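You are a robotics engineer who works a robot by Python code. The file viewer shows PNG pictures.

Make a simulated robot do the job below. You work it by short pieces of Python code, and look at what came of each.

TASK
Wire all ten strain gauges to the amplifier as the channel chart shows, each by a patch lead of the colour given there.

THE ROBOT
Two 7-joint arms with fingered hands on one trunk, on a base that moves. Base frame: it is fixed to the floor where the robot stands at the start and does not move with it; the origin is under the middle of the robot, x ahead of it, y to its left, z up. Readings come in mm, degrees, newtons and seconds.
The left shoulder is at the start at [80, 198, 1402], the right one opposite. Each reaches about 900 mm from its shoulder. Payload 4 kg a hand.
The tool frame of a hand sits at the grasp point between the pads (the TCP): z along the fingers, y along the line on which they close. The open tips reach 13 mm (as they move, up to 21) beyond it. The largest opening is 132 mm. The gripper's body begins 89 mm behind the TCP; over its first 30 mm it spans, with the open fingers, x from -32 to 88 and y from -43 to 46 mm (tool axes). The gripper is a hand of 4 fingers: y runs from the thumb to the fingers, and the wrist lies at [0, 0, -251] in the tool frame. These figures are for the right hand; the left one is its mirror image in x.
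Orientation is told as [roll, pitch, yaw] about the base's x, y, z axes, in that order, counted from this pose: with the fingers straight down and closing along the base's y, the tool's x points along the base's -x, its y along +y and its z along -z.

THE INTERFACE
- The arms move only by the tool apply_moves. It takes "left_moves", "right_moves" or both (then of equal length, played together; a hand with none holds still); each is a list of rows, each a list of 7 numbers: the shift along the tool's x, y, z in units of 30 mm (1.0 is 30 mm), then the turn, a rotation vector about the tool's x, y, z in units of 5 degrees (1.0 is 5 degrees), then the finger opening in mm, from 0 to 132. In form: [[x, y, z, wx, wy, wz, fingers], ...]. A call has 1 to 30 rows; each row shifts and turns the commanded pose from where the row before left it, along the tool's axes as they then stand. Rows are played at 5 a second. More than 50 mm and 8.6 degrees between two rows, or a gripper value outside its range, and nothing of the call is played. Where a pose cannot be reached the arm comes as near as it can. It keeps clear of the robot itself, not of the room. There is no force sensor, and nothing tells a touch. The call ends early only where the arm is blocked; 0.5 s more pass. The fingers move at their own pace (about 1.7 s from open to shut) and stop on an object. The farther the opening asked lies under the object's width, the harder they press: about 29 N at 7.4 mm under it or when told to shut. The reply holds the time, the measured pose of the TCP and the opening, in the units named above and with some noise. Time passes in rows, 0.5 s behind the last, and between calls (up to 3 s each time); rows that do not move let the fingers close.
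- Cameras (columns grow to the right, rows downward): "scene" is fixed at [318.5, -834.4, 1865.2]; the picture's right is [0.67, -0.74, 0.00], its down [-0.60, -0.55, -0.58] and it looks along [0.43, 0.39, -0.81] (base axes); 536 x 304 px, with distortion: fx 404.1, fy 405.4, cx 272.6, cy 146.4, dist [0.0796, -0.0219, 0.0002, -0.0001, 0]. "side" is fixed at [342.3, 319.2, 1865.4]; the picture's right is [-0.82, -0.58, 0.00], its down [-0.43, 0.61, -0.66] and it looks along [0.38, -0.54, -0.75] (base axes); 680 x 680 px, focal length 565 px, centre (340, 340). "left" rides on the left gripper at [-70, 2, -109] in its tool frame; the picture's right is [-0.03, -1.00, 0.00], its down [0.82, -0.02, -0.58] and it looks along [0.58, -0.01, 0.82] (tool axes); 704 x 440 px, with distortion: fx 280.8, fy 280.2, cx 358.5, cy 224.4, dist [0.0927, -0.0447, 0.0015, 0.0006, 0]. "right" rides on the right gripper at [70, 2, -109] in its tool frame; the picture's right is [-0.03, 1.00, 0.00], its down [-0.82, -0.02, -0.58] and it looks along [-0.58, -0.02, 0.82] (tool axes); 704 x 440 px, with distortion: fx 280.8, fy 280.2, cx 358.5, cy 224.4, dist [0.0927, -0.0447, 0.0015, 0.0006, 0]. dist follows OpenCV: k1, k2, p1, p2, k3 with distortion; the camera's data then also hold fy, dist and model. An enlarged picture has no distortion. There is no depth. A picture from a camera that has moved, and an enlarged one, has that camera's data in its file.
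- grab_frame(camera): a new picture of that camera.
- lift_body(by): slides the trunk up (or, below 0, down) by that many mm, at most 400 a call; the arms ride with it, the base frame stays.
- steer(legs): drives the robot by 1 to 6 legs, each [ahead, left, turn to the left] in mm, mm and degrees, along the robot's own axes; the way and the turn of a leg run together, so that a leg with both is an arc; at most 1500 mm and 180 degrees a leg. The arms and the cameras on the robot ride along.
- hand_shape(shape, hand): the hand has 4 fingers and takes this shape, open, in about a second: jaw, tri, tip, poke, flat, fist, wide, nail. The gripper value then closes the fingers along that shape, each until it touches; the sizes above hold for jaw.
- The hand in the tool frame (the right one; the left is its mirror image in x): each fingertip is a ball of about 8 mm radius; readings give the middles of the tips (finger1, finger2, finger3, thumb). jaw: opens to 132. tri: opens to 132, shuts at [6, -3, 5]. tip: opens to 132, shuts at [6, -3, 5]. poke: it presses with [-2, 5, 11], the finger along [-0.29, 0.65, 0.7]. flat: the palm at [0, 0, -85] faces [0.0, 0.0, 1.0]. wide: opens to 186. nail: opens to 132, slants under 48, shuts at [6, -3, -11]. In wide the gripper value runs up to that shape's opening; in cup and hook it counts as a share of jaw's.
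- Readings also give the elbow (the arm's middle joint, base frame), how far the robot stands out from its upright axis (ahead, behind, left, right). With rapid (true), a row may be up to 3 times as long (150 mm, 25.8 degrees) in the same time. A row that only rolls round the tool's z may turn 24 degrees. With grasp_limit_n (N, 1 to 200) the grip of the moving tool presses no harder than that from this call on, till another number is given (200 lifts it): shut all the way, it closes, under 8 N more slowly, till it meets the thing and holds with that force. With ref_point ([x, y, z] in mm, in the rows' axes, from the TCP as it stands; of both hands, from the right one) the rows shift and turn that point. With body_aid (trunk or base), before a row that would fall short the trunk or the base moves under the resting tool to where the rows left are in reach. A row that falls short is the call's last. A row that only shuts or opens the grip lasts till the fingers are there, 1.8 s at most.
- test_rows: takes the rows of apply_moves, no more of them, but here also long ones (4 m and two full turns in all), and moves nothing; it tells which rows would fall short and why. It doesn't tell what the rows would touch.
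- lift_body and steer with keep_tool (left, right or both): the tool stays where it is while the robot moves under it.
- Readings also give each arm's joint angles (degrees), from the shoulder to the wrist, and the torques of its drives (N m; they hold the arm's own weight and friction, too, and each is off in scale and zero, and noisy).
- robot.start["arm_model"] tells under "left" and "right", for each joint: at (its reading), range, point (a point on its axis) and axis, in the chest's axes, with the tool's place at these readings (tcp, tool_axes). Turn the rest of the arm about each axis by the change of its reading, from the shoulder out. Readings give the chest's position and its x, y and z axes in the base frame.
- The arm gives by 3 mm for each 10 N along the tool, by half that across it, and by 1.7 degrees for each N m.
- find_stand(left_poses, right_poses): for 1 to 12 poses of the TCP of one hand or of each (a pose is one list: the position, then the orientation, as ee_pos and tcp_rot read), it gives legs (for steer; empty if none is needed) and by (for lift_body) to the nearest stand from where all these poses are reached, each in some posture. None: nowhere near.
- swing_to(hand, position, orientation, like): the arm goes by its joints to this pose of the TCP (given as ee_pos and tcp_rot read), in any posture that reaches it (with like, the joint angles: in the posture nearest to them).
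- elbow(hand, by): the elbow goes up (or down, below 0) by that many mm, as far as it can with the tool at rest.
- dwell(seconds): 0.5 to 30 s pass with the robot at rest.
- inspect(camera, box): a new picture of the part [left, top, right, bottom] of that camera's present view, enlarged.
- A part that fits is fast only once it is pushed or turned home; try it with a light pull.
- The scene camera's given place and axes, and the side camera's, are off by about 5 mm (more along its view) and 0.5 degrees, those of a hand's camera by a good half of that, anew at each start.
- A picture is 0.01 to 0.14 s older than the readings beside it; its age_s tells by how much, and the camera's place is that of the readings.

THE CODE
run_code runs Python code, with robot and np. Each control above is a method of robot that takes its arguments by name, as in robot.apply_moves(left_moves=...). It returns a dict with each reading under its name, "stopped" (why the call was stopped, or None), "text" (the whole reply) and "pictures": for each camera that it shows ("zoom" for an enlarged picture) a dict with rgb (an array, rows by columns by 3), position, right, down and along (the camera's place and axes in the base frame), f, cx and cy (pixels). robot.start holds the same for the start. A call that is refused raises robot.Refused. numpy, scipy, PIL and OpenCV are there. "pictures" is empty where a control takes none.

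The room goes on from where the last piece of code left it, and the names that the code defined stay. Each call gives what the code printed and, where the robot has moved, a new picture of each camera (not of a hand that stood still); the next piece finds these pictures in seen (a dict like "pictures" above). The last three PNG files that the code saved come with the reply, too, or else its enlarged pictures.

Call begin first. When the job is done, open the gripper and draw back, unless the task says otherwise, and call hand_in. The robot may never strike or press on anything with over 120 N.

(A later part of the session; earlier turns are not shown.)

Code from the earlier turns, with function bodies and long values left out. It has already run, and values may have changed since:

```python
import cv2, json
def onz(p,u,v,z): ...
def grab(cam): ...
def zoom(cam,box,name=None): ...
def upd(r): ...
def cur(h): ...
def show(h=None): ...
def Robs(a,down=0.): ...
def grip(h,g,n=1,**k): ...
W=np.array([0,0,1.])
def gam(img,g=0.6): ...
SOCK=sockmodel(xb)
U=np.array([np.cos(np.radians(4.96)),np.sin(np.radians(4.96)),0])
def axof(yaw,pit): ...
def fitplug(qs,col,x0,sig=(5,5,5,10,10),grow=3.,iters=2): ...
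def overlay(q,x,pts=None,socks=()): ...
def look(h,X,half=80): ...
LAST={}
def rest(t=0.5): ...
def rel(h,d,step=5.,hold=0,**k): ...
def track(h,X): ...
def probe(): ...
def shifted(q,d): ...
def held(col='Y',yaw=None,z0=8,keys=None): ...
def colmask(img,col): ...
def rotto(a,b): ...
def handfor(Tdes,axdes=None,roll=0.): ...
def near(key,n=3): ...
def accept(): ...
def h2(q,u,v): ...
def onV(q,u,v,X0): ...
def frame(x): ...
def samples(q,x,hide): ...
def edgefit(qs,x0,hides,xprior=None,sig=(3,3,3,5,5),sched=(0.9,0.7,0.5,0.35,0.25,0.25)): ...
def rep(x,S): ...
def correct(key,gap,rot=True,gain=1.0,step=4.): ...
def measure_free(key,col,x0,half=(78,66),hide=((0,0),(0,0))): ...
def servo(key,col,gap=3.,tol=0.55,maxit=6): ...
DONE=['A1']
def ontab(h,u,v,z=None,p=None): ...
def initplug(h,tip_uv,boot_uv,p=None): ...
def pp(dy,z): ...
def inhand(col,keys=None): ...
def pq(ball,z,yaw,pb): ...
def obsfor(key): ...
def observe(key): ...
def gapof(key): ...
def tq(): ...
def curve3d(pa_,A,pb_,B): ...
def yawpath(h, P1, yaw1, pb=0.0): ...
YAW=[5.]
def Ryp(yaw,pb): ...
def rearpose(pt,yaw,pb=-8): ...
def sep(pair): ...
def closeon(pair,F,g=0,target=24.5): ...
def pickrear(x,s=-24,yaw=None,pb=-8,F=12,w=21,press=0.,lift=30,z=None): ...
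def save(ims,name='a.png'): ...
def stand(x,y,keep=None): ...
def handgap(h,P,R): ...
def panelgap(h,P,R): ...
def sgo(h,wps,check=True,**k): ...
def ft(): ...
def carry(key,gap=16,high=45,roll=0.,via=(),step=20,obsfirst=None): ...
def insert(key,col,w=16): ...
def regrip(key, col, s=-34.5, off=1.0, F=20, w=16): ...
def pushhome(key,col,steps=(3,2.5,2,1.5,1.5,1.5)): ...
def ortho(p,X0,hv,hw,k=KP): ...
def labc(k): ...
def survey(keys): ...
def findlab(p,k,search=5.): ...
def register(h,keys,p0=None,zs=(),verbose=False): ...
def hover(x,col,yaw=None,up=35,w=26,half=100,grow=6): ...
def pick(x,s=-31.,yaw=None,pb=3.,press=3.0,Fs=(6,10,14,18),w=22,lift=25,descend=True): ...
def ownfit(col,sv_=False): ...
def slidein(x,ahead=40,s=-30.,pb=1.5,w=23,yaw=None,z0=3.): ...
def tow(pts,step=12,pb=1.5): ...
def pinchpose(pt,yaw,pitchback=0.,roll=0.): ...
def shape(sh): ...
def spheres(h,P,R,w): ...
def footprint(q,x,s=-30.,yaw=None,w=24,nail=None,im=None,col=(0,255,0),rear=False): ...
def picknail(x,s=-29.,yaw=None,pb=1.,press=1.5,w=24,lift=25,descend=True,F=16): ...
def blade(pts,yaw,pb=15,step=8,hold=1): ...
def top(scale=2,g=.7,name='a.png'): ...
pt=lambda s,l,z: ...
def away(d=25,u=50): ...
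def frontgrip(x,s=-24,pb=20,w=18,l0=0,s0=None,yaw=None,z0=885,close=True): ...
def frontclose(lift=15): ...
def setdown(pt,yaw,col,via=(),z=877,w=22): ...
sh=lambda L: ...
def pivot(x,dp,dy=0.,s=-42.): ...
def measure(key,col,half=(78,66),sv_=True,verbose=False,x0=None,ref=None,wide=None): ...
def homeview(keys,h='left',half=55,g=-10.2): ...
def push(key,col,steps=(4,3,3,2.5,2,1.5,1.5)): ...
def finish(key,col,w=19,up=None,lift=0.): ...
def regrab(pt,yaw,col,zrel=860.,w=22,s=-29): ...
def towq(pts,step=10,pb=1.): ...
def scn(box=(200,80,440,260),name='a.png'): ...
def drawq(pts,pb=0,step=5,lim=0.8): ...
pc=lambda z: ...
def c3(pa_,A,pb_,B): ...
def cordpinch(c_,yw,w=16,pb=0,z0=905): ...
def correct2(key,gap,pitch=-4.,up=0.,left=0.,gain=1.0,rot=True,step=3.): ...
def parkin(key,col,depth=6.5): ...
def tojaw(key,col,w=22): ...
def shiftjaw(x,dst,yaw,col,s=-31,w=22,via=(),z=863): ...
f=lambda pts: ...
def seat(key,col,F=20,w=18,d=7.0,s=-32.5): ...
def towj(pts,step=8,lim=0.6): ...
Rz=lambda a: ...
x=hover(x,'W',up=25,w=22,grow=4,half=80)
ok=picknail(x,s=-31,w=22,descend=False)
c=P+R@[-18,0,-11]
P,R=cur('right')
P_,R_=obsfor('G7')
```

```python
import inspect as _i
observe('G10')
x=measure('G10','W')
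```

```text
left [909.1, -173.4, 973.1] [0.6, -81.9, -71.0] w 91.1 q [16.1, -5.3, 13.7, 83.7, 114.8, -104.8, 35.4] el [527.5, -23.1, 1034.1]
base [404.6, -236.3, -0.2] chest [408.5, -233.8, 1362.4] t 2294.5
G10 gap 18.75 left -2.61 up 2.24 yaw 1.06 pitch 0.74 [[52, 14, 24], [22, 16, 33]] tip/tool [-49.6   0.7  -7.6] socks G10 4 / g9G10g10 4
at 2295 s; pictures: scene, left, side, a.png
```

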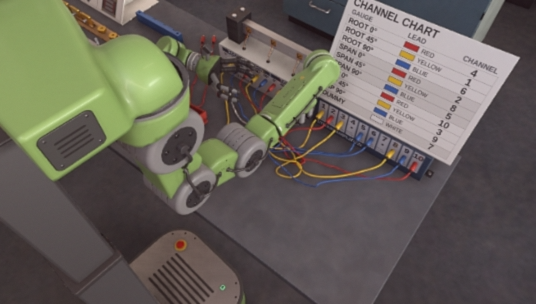

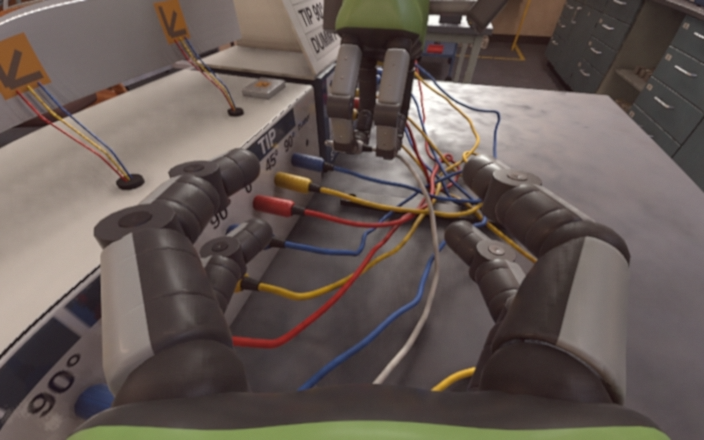

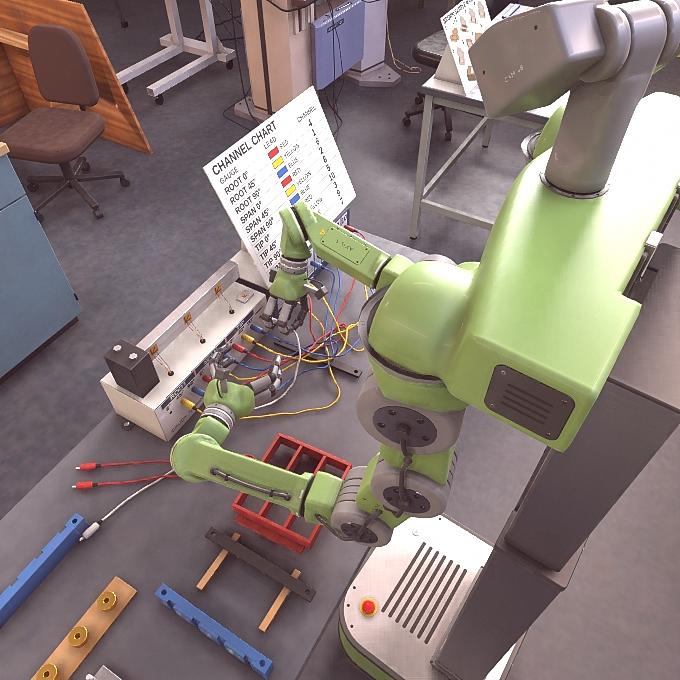

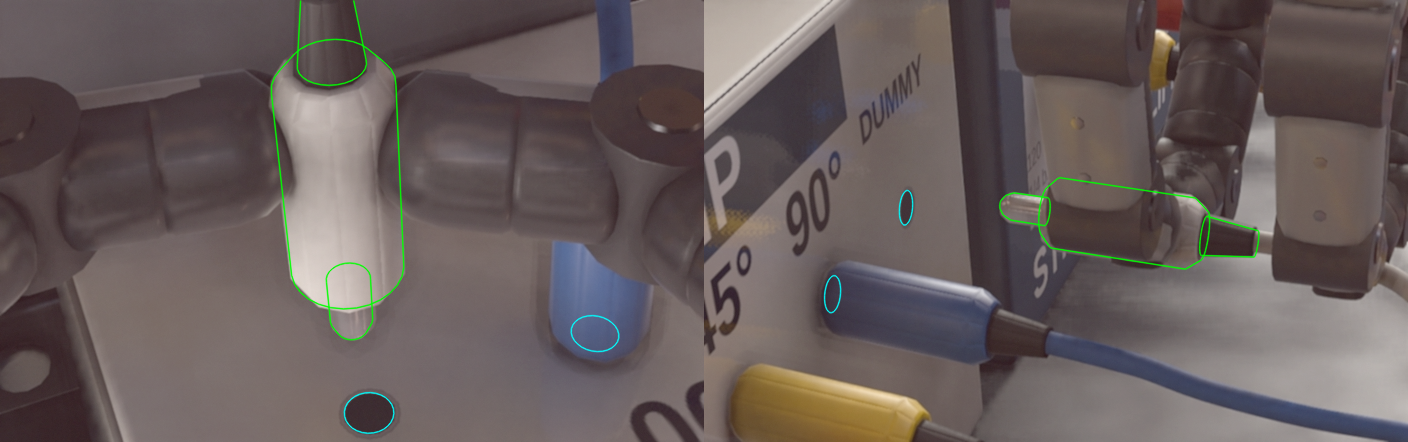

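```python
accept()
print(servo('G10','W'))
```

```text
G10 gap 4.84 left 0.73 up 0.10 yaw 0.32 pitch -0.58 [[57, 14, 30], [30, 13, 32]] tip/tool [-49.9   0.7  -7.3] socks G10 6 / g9G10g10 4
G10 gap 3.22 left 0.44 up 0.14 yaw 0.21 pitch -0.74 [[56, 12, 31], [27, 15, 33]] tip/tool [-49.7   0.7  -7.5] socks  3 / g8g9G10g10 5
True
at 2298 s; pictures: scene, right, side, a.png
```

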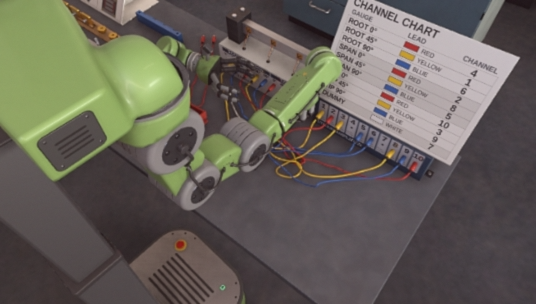

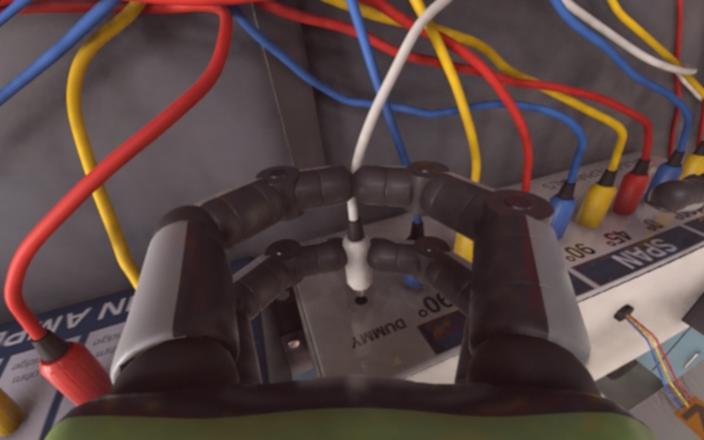

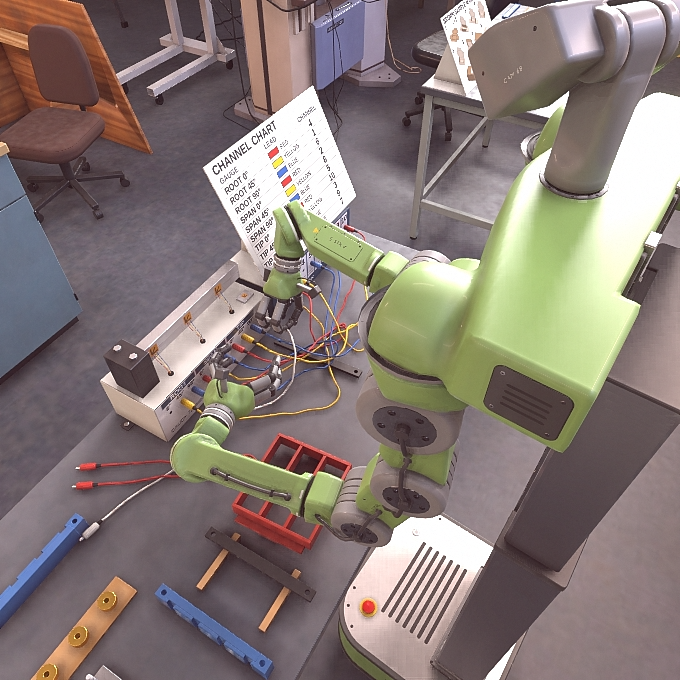

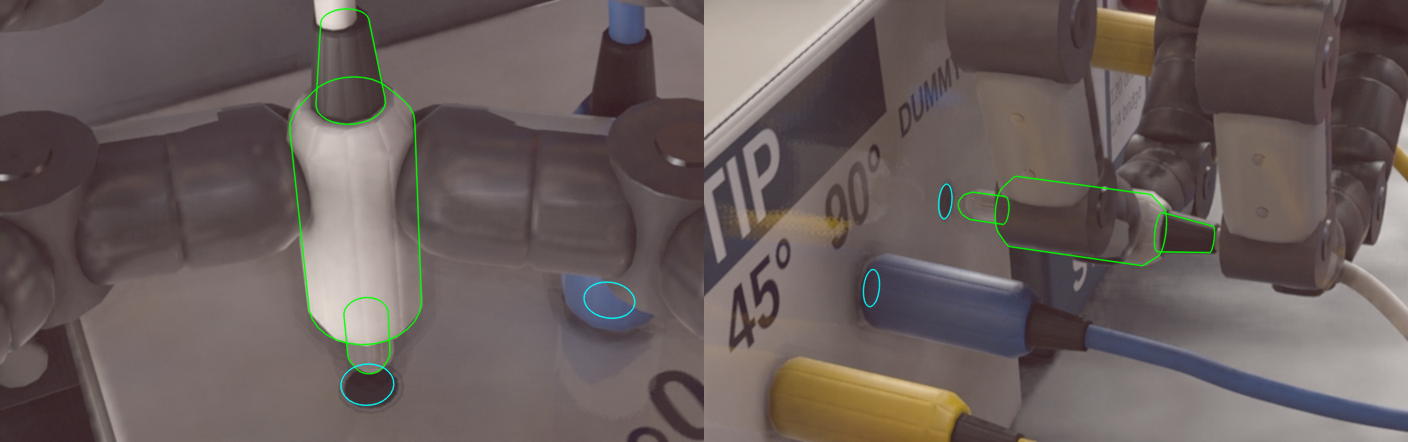

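```python
ok=push('G10','W');print(ok)
```

```text
G10 gap -1.78 left 0.11 up 0.33 yaw 0.30 pitch 0.44 [[55, 0, 33], [15, 4, 32]] tip/tool [-48.9   0.9  -8.5] socks  3 / g8g9 2
    cmd 4.0 j2 20.9 j6 -0.13 j1 0.5 sep 23.8
G10 gap -5.18 left 0.73 up -1.80 yaw 0.67 pitch -0.70 [[52, 0, 35], [22, 0, 24]] tip/tool [-50.4   1.   -7.4] socks  3 / g8g9 2
    cmd 7.0 j2 22.2 j6 -0.66 j1 0.8 sep 23.8
G10 gap -4.25 left -0.24 up 1.39 yaw -0.40 pitch 3.22 [[60, 0, 22], [16, 0, 30]] tip/tool [-47.6   1.  -10.9] socks  2 / g8g9 2
    cmd 10.0 j2 24.8 j6 -1.20 j1 0.5 sep 23.9
G10 gap -8.39 left 0.18 up -0.12 yaw -0.00 pitch 0.58 [[59, 0, 29], [11, 0, 30]] tip/tool [-48.7   0.8  -9. ] socks  2 / g8g9 2
    cmd 12.5 j2 24.2 j6 -1.10 j1 0.4 sep 23.9
G10 gap -11.82 left 1.57 up -1.79 yaw 0.63 pitch -1.87 [[51, 0, 33], [10, 0, 24]] tip/tool [-49.7   0.7  -7.3] socks  1 / g8g9 2
    cmd 14.5 j2 25.8 j6 -1.55 j1 0.8 sep 23.9
True
at 2302 s; pictures: scene, right, side, a.png
```

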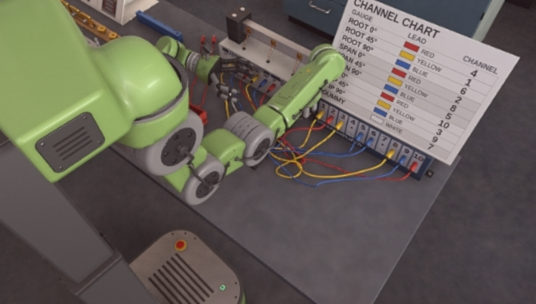

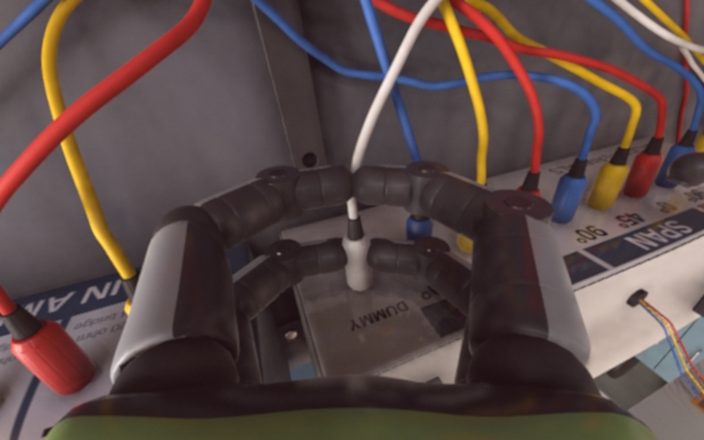

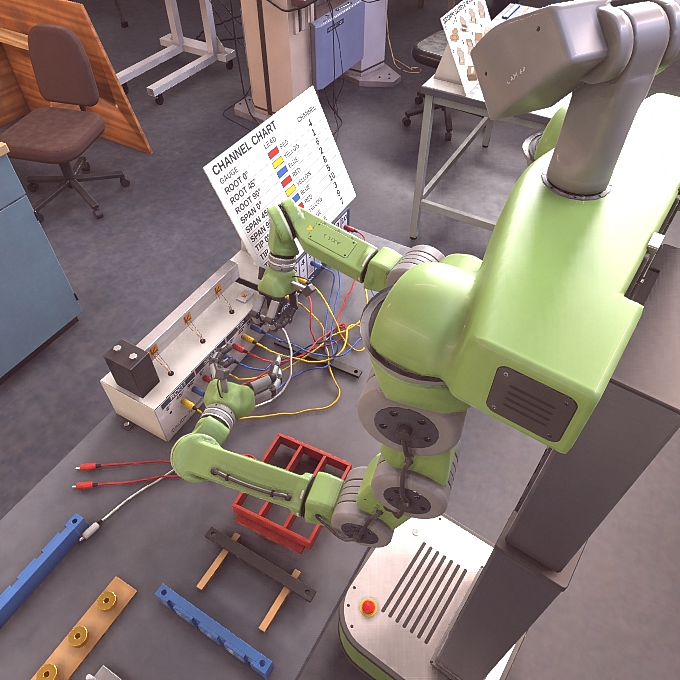

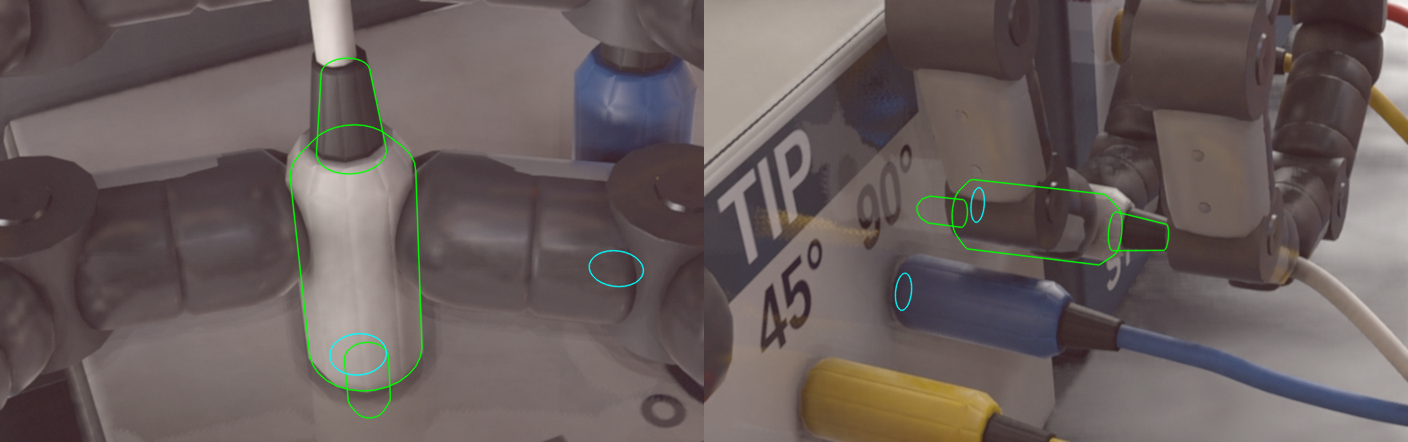

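```python
rel('right',1.5*U,step=2,hold=1);print('j6',tq()[5])
rel('right',-(5.8+2.5)*U,step=2,hold=1);x=measure('G10','W');print('   pull j6',tq()[5])
```

```text
j6 -1.91
G10 gap -10.48 left 0.24 up -0.16 yaw -0.24 pitch 0.58 [[56, 0, 32], [18, 0, 19]] tip/tool [-49.9   0.7  -8.4] socks  2 / g8g9 2
   pull j6 1.86
at 2304 s; pictures: scene, side, a.png
```

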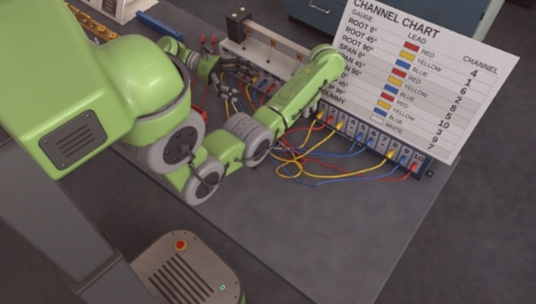

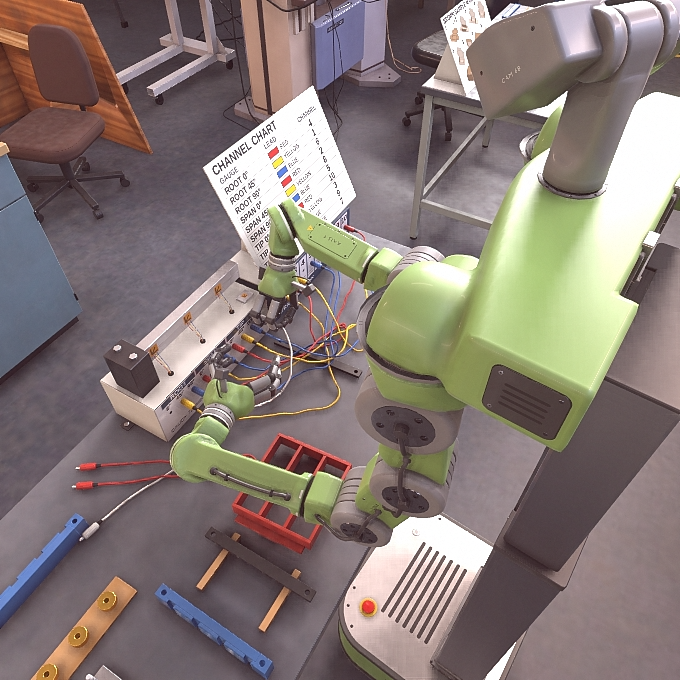

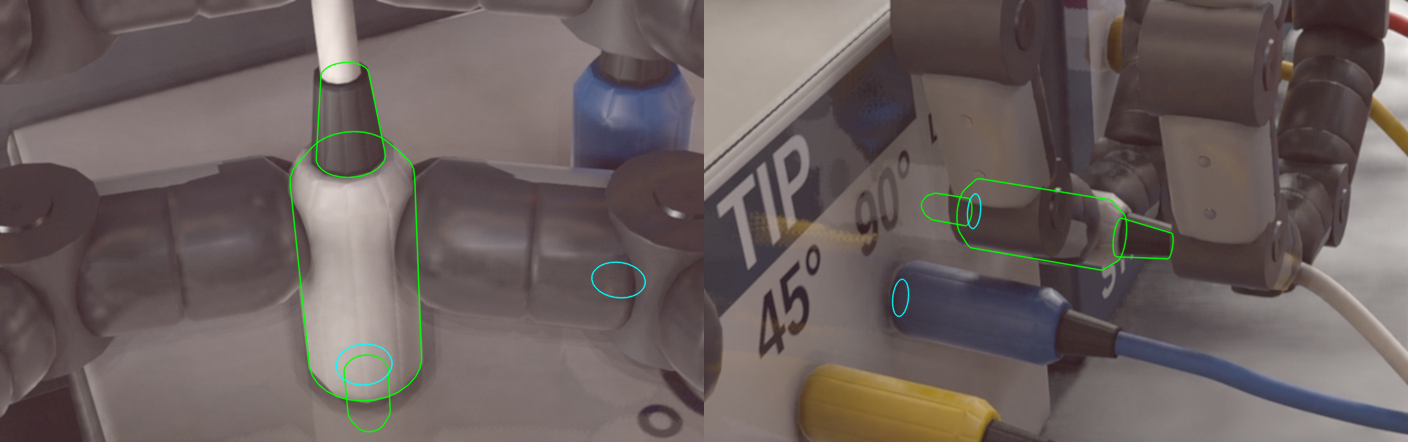

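```python
rel('right',9*U,step=2.3,hold=1);print('   seat j6',tq()[5]);rel('right',-5.8*U,step=3,hold=0)
grip('right',22,2,grasp_limit_n=200)
P,R=cur('right');rel('right',-8*U-30*R[:,2],step=6,hold=1)
DONE.append('G10')
def measure_free(key,col,x0,half=(78,66),hide=((0,0),(0,0))):
    S=SOCK[key];X=np.array(x0[:3])-25*axof(*x0[3:])
    p0l,zl=look('left',X,half[1]);p0r,zr=look('right',X,half[0])
    dl,ol=register('left',near(key,4),p0l,[zl]);dr,orr=register('right',near(key,6),p0r,[zr])
    zl=shifted(zl,dl);zr=shifted(zr,dr)
    x0=np.array(x0,float)
    if col=='W':
        hid=max(0,(x0[:3]-S)@U+1.5);hs=[(*hide[0],hid),(*hide[1],hid)]
        st0=[x0+np.r_[a*U,0,b] for a in(-1.5,0,1.5) for b in(-2.5,0,2.5)]
        res=[edgefit([zr,zl],s_,hs) for s_ in st0];x,pe,st=max(res,key=lambda r_:np.sum(r_[2]));xc=x0
    else:
        xc,cs,inl=fitplug([zr,zl],col,x0,sig=(3,3,3,10,10),grow=6,iters=3)
        hid=max(0,(xc[:3]-S)@U+1.5)
        x,pe,st=edgefit([zr,zl],xc,[(*hide[0],hid),(*hide[1],hid)])
    print(key,rep(xc,S),'|',rep(x,S),st)
    LAST.update(x=x,dr=dr,dl=dl,zr=zr,zl=zl,ims=[overlay(z_,x,None,[SOCK[k] for k in near(key,1)]) for z_ in (zr,zl)]);save(LAST['ims']);return x
x=measure_free('G10','W',[*(SOCK['G10']+10.2*U),5,0])
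```

```text
seat j6 -1.87
G10 gap -10.20 left 0.00 up 0.00 yaw 0.04 pitch 0.00 | gap -9.23 left -0.28 up 1.40 yaw -0.70 pitch 2.57 [[113, 0, 34], [88, 0, 31]]
at 2308 s; pictures: scene, right, side, a.png
```

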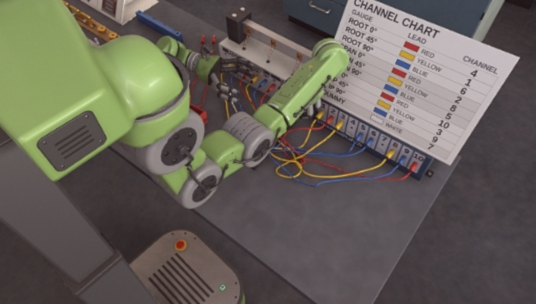

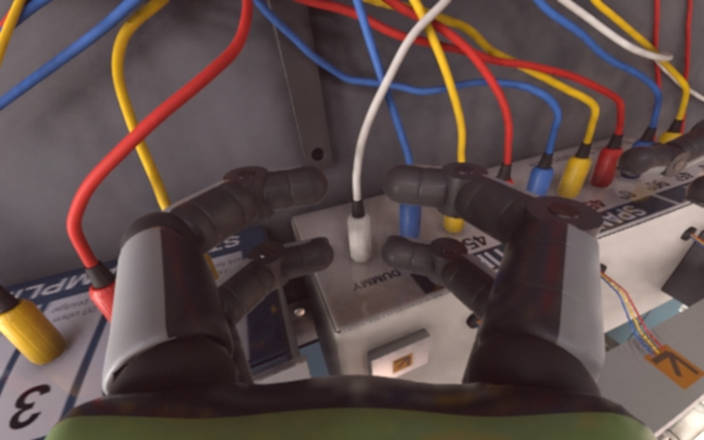

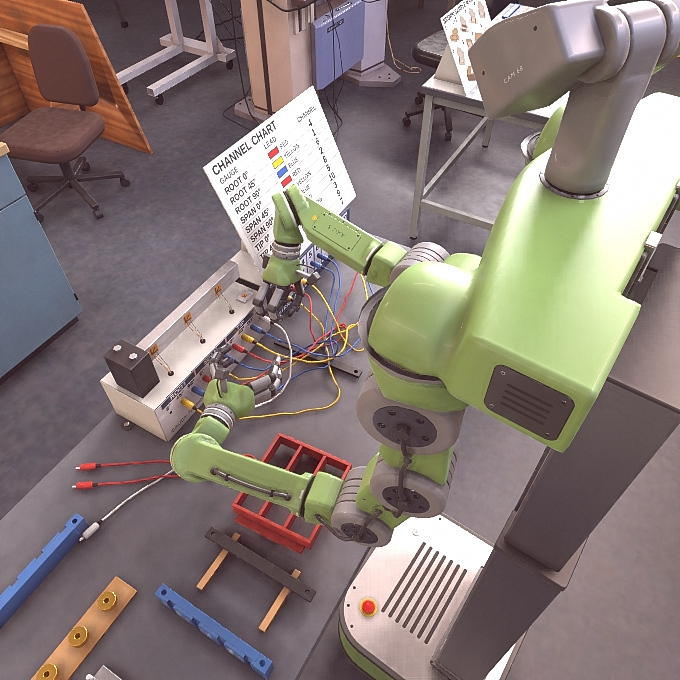

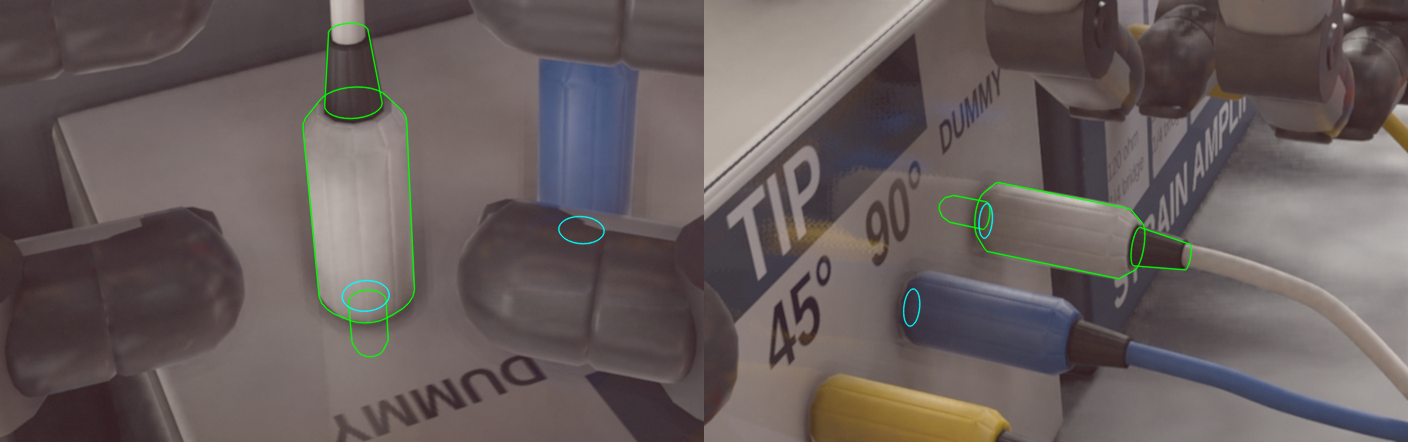

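```python
away(30,45)
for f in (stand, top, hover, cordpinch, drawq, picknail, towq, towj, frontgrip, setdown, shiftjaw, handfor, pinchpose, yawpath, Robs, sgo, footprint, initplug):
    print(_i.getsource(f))
show('left');show('right')
```

```text
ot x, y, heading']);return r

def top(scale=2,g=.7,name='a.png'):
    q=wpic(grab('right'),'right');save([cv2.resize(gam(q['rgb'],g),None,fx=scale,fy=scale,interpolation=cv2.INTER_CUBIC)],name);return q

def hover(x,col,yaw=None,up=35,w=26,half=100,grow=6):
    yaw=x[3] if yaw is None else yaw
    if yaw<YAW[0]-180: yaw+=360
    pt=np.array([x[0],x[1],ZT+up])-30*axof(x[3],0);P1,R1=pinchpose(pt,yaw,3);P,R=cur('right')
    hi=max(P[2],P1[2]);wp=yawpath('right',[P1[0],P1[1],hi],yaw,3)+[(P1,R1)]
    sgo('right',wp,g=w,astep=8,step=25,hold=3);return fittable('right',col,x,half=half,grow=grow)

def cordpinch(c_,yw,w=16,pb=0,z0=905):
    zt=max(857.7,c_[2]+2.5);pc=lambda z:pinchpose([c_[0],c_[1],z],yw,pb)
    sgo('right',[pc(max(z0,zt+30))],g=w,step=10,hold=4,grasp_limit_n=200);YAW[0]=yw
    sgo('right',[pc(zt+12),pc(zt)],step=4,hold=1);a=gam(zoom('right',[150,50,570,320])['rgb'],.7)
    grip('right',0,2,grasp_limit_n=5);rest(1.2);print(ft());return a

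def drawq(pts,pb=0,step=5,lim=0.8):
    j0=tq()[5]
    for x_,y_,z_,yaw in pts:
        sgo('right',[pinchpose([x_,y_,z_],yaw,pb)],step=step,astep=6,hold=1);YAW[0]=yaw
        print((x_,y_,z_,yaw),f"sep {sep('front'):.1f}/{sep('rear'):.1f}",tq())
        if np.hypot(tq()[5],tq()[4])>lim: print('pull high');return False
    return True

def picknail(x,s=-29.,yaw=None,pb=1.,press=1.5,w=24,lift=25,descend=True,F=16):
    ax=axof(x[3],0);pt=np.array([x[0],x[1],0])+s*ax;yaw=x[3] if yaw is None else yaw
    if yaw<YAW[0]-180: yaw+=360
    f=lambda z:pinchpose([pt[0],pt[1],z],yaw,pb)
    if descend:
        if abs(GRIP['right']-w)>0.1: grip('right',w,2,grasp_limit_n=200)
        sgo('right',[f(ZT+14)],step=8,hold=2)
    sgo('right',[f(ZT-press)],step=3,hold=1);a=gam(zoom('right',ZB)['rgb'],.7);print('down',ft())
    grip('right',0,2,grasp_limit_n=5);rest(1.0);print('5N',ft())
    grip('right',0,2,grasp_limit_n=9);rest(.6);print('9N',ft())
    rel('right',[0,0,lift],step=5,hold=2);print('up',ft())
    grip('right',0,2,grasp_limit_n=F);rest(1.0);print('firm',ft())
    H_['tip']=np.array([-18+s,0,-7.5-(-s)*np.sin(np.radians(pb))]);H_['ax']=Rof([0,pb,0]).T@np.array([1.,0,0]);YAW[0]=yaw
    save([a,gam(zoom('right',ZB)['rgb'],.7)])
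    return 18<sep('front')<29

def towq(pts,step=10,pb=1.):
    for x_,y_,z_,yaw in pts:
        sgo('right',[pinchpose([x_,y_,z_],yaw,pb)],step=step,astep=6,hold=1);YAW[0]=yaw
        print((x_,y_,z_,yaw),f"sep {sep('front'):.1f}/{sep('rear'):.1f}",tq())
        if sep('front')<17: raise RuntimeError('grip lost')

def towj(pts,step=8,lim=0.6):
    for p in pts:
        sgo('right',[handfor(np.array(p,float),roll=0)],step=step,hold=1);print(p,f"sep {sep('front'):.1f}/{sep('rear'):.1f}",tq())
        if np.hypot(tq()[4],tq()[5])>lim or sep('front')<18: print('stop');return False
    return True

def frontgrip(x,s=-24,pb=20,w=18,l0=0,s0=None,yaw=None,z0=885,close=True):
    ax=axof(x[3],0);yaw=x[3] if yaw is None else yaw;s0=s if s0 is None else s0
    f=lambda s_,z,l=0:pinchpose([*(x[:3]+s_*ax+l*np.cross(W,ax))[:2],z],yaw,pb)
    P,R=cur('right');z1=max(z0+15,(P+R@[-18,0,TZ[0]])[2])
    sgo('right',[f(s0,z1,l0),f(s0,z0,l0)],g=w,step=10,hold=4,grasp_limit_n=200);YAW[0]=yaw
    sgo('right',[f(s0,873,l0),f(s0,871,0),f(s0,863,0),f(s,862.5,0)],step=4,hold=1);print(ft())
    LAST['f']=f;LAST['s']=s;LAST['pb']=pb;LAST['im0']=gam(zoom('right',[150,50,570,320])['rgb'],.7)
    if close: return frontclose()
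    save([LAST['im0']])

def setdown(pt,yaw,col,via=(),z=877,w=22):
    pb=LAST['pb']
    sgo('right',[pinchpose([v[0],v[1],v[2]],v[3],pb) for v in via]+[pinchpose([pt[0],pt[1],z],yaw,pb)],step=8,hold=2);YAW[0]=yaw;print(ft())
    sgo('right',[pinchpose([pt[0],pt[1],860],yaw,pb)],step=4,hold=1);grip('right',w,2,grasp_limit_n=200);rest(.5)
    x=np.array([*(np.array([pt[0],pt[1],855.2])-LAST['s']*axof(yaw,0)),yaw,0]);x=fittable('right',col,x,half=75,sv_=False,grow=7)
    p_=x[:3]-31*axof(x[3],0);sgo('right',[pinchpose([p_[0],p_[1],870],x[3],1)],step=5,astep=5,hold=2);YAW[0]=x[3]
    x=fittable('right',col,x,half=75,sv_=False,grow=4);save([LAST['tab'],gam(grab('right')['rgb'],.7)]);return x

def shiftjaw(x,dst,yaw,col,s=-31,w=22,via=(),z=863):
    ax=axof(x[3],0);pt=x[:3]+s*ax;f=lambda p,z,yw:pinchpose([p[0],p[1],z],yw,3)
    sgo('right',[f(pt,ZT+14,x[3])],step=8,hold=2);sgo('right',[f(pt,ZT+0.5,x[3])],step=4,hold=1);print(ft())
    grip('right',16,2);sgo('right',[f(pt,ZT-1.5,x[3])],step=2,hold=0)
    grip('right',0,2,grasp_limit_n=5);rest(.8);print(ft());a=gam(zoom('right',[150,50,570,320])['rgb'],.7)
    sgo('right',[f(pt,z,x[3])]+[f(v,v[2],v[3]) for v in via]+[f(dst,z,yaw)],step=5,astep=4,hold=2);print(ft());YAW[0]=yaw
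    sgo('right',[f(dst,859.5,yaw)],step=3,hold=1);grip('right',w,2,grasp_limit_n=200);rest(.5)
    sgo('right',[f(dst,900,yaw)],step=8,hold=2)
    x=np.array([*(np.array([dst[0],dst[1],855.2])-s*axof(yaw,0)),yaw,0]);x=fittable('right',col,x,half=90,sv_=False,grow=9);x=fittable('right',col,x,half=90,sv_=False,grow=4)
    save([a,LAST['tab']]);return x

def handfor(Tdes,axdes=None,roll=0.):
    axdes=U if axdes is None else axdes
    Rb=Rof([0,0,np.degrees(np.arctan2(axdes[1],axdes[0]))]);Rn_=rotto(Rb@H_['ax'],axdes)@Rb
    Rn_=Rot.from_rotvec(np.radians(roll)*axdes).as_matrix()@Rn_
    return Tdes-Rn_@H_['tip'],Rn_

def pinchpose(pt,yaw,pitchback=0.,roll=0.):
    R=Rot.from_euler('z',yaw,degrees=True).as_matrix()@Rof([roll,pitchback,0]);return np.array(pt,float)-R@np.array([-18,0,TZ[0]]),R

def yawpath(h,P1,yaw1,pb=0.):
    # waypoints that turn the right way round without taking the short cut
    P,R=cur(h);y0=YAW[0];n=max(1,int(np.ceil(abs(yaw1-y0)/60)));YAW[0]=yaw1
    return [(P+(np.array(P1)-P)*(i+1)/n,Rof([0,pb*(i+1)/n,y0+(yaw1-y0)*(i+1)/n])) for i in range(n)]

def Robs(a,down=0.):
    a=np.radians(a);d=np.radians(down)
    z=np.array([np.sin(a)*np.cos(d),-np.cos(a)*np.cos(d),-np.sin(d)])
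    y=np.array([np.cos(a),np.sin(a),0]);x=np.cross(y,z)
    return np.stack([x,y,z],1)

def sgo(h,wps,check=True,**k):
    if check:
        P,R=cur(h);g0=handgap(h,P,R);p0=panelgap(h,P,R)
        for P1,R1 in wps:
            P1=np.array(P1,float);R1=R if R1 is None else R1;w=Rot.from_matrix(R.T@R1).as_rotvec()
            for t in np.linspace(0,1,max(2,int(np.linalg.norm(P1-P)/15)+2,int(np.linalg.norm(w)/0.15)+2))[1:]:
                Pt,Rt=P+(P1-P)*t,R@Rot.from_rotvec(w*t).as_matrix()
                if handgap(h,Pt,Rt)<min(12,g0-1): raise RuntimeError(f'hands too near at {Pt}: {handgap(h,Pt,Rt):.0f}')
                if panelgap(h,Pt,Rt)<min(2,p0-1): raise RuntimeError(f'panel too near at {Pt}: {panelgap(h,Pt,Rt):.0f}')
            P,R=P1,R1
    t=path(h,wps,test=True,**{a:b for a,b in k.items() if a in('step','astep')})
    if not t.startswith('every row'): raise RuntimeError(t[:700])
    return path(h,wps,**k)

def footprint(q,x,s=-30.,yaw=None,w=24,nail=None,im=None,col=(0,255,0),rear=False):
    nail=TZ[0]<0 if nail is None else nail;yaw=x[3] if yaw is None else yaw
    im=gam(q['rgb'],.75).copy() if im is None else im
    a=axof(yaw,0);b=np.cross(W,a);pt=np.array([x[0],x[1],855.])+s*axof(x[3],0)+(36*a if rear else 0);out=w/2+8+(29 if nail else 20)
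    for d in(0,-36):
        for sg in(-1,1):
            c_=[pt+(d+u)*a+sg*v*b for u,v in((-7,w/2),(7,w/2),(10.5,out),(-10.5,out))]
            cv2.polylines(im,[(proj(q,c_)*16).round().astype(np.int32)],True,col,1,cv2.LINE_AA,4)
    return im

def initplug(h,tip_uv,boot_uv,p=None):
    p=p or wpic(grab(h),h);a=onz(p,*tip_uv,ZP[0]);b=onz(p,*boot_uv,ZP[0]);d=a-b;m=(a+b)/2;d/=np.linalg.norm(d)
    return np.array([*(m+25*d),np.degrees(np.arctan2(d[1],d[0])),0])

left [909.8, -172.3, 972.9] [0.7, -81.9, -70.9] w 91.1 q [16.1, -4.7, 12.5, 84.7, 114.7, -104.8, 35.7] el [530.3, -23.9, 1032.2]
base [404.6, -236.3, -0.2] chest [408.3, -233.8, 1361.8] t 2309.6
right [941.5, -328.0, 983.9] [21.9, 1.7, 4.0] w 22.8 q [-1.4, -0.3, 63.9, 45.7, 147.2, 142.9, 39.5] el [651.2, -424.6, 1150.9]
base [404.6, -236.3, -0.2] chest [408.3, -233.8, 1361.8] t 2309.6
at 2310 s; pictures: scene, right, side
```

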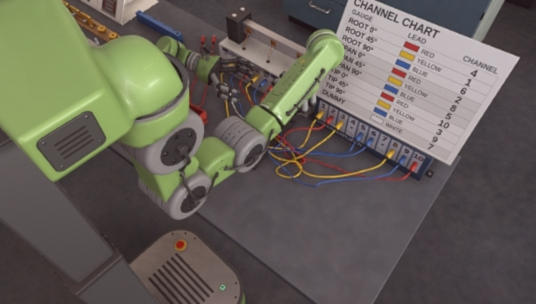

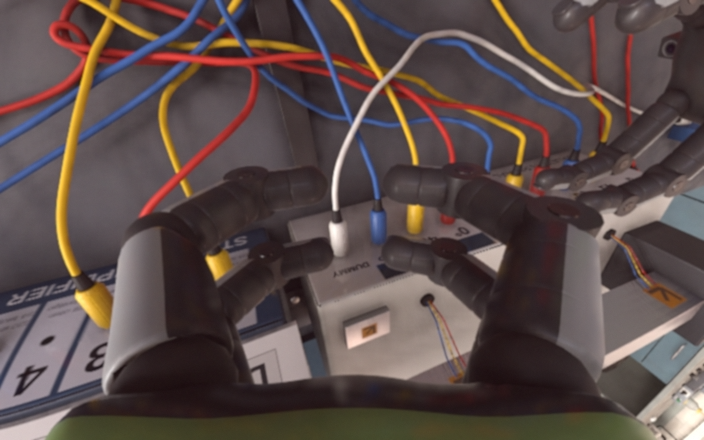

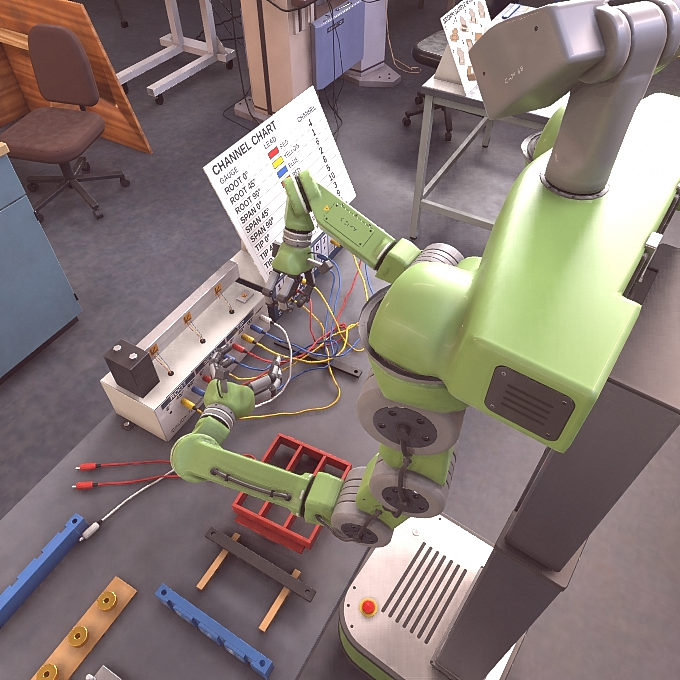

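```python
P,R=cur('left')
R1=Rz(40)@Robs(20,8)
sgo('left',[(P-25*U+50*W,R),(np.array([870,-60,1060.]),R),(np.array([880,84,1075.]),R1)],step=20,hold=1);show('left')
sgo('right',[pinchpose([880,-300,1000],5,0)],step=15,hold=1)
z=zoom('side',[40,330,380,640]);save([gam(z['rgb'],.8)])
```

```text
left [881.1, 82.8, 1073.8] [0.5, -82.0, -30.7] w 91.1 q [54.2, -17.5, 24.0, 103.7, 114.1, -106.0, 54.2] el [488.2, -32.9, 1037.8]
base [404.6, -236.3, -0.2] chest [408.0, -233.6, 1361.9] t 2313.7
at 2315 s; pictures: scene, right, left, side, a.png
```

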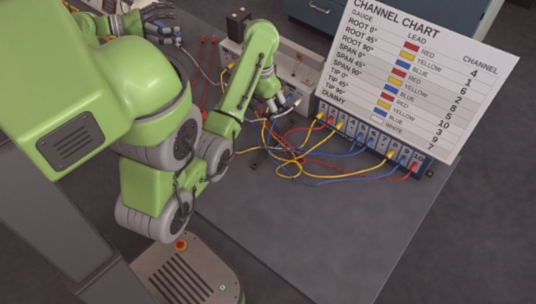

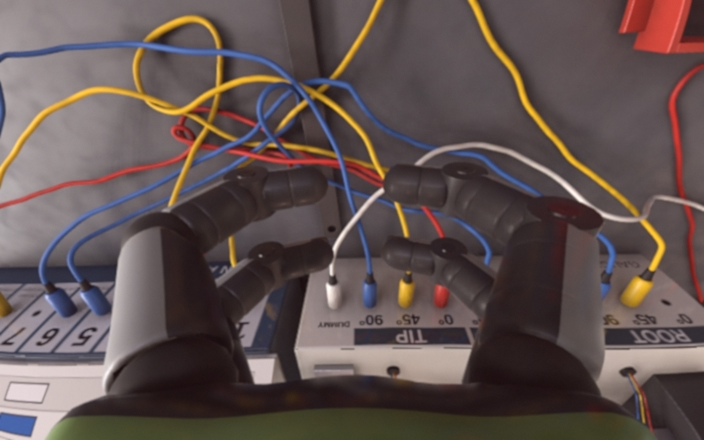

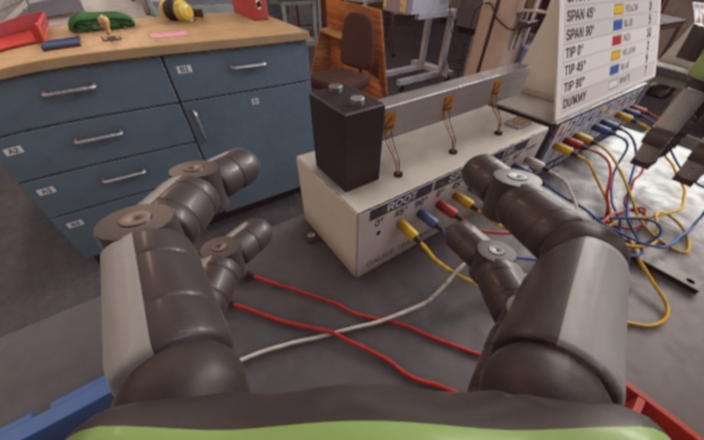

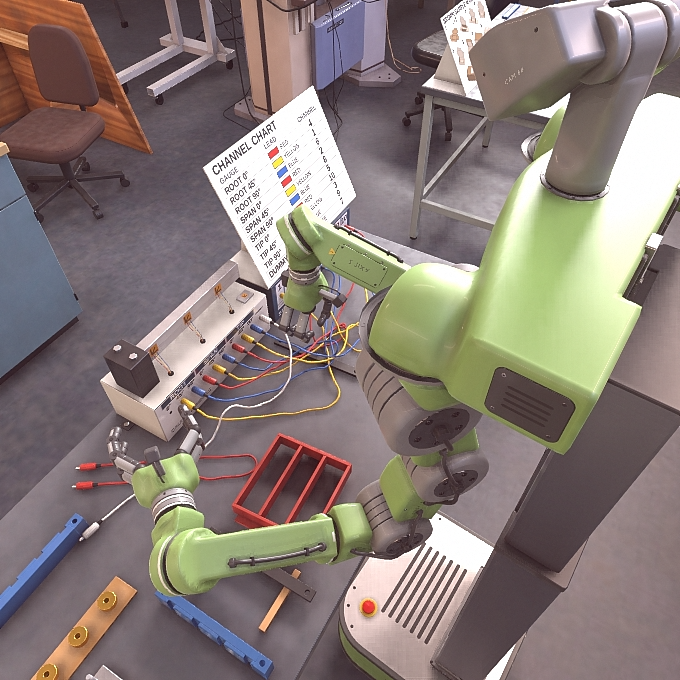

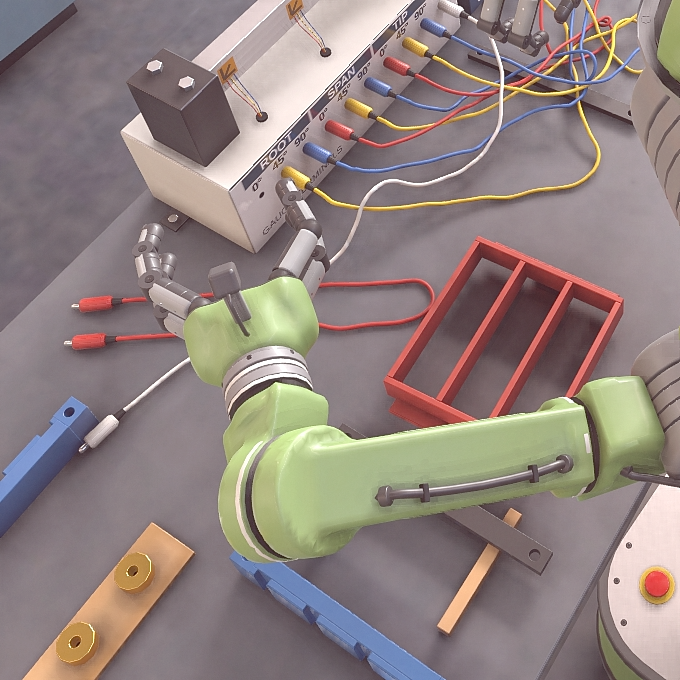

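```python
P,R=cur('left');sgo('left',[(P+[-70,0,0],R)],step=20,hold=0)
stand(420,0);stand(447,200)
show('left');show('right')
sgo('right',yawpath('right',pinchpose([985,150,960],40,0)[0],40,0),step=20,hold=3)
q=top()
```

```text
base [423.5, 3.9, -0.4]
base [443.3, 202.0, -0.0]
left [848.6, 517.8, 1072.5] [-0.1, -82.0, -30.5] w 91.1 q [66.2, -24.5, 24.8, 109.3, 126.9, -122.4, 60.9] el [513.0, 368.9, 1041.1]
base [443.3, 202.0, -0.0] chest [445.3, 201.8, 1360.2] t 2321.6
right [899.4, 132.6, 987.9] [0.0, 0.4, 4.7] w 22.8 q [-19.1, -22.0, 83.2, 51.6, 119.3, 148.7, 43.3] el [619.0, 35.7, 1155.8]
base [443.3, 202.0, -0.0] chest [445.3, 201.8, 1360.2] t 2321.6
at 2323 s; pictures: scene, right, left, side, a.png
```

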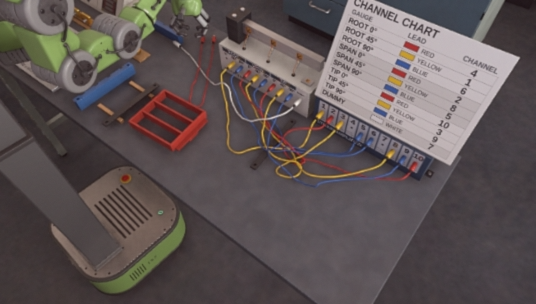

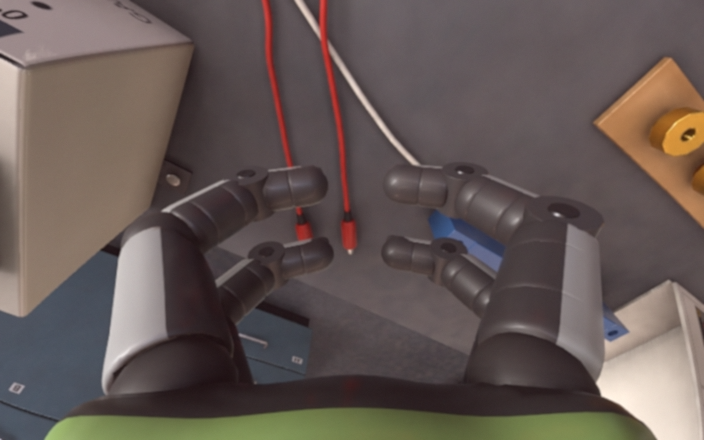

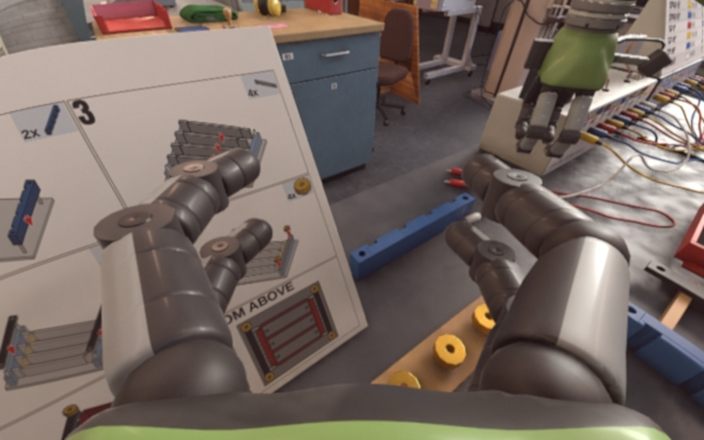

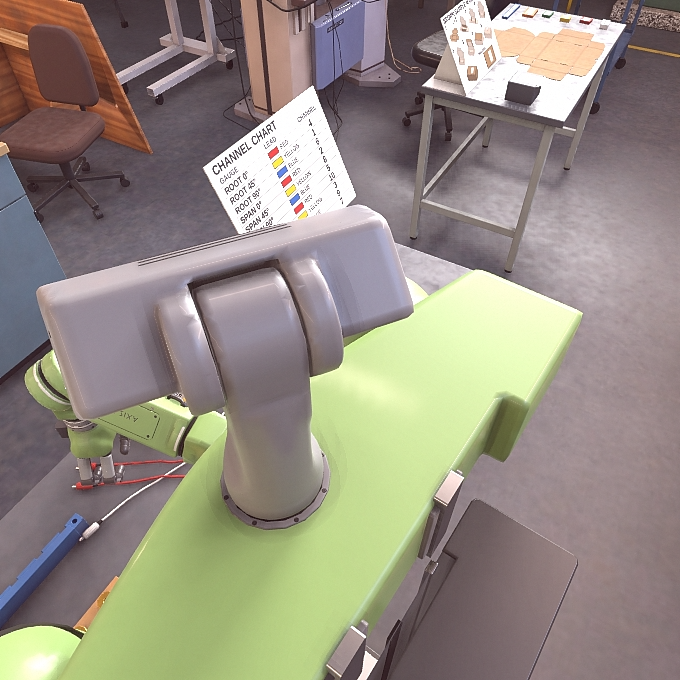

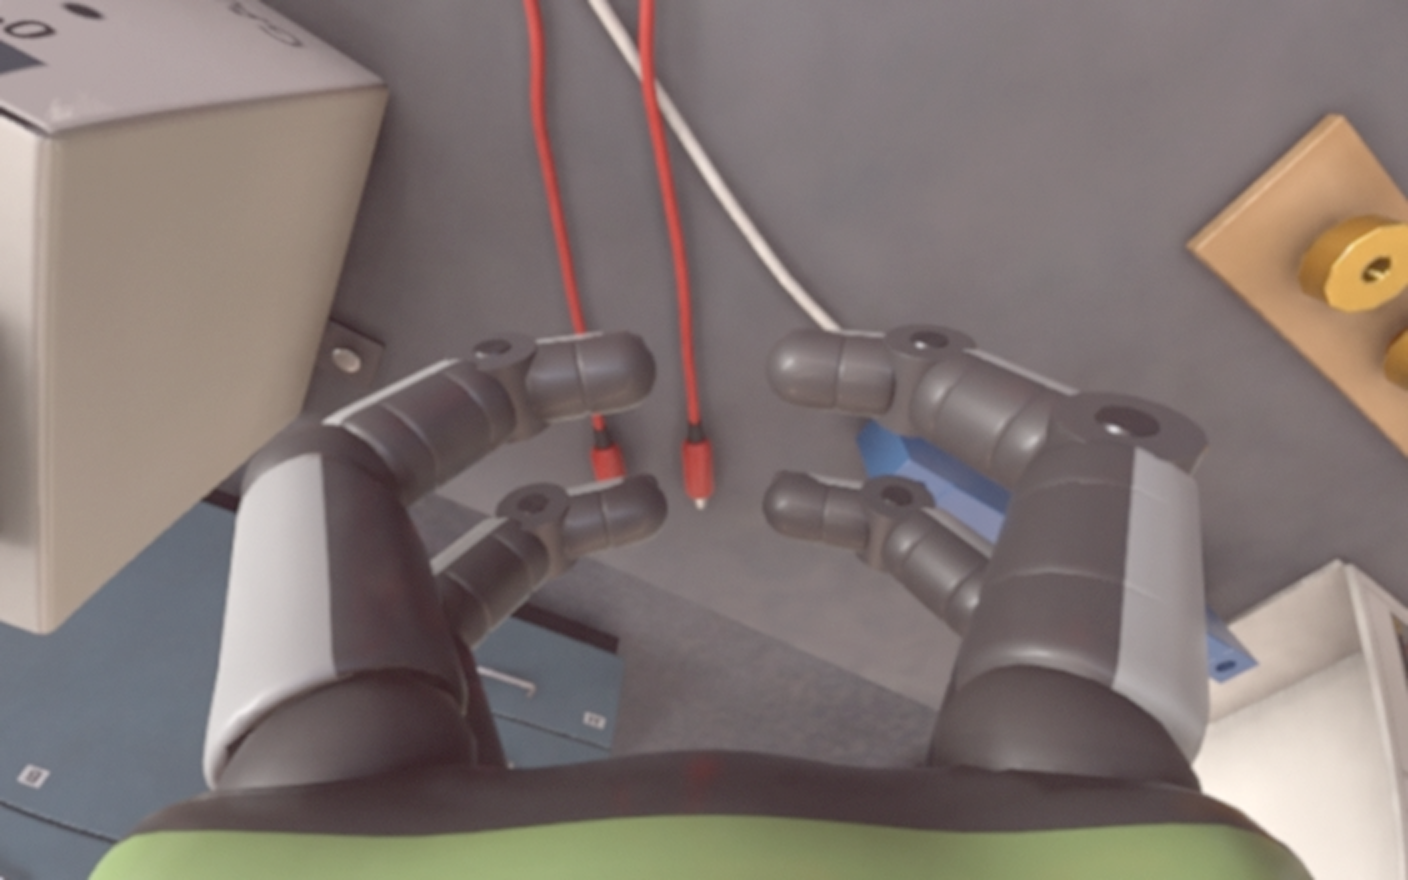

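```python
for n,uv,z in [('RLtip',(350,254),855),('RLboot',(347,212),855),('RL c1',(344,175),851),('RL c2',(340,128),851),('RL c3',(331,75),851),('cross',(324,42),853),('RRboot',(300,214),855),('RRc',(291,165),851),('RRc2',(277,100),851),('W',(418,164),851),('W2',(365,100),851),('wood1',(595,122),856),('wood2',(669,58),856),('blue',(429,216),850),('panel',(193,43),849)]:
    print(n,onz(q,*uv,z).round(1))
```

```text
RLtip [1062.6  198.7  855. ]
RLboot [1025.5  167.3  855. ]
RL c1 [1000.3  145.3  851. ]
RL c2 [971.9 120.7 851. ]
RL c3 [948.1  96.2 851. ]
cross [935.9  82.8 853. ]
RRboot [1052.8  136.1  855. ]
RRc [1019.7  107.   851. ]
RRc2 [983.9  75.6 851. ]
W [956.4 186.  851. ]
W2 [945.9 123.3 851. ]
wood1 [860.  257.5 856. ]
wood2 [811.9 255.3 856. ]
blue [985.8 229.7 850. ]
panel [988.   19.3 849. ]
at 2323 s; pictures: none, as the robot has not moved
```

```python
a=cordpinch(np.array([1002,146.8,852]),41,w=16)
save([a,gam(zoom('right',[150,50,570,320])['rgb'],.7)])
```

```text
front sep 14.7 z -9.6 rear sep 14.1 z -9.8 tcp z 847.1 j3 8.94 j4 4.14
at 2331 s; pictures: scene, right, side, a.png
```

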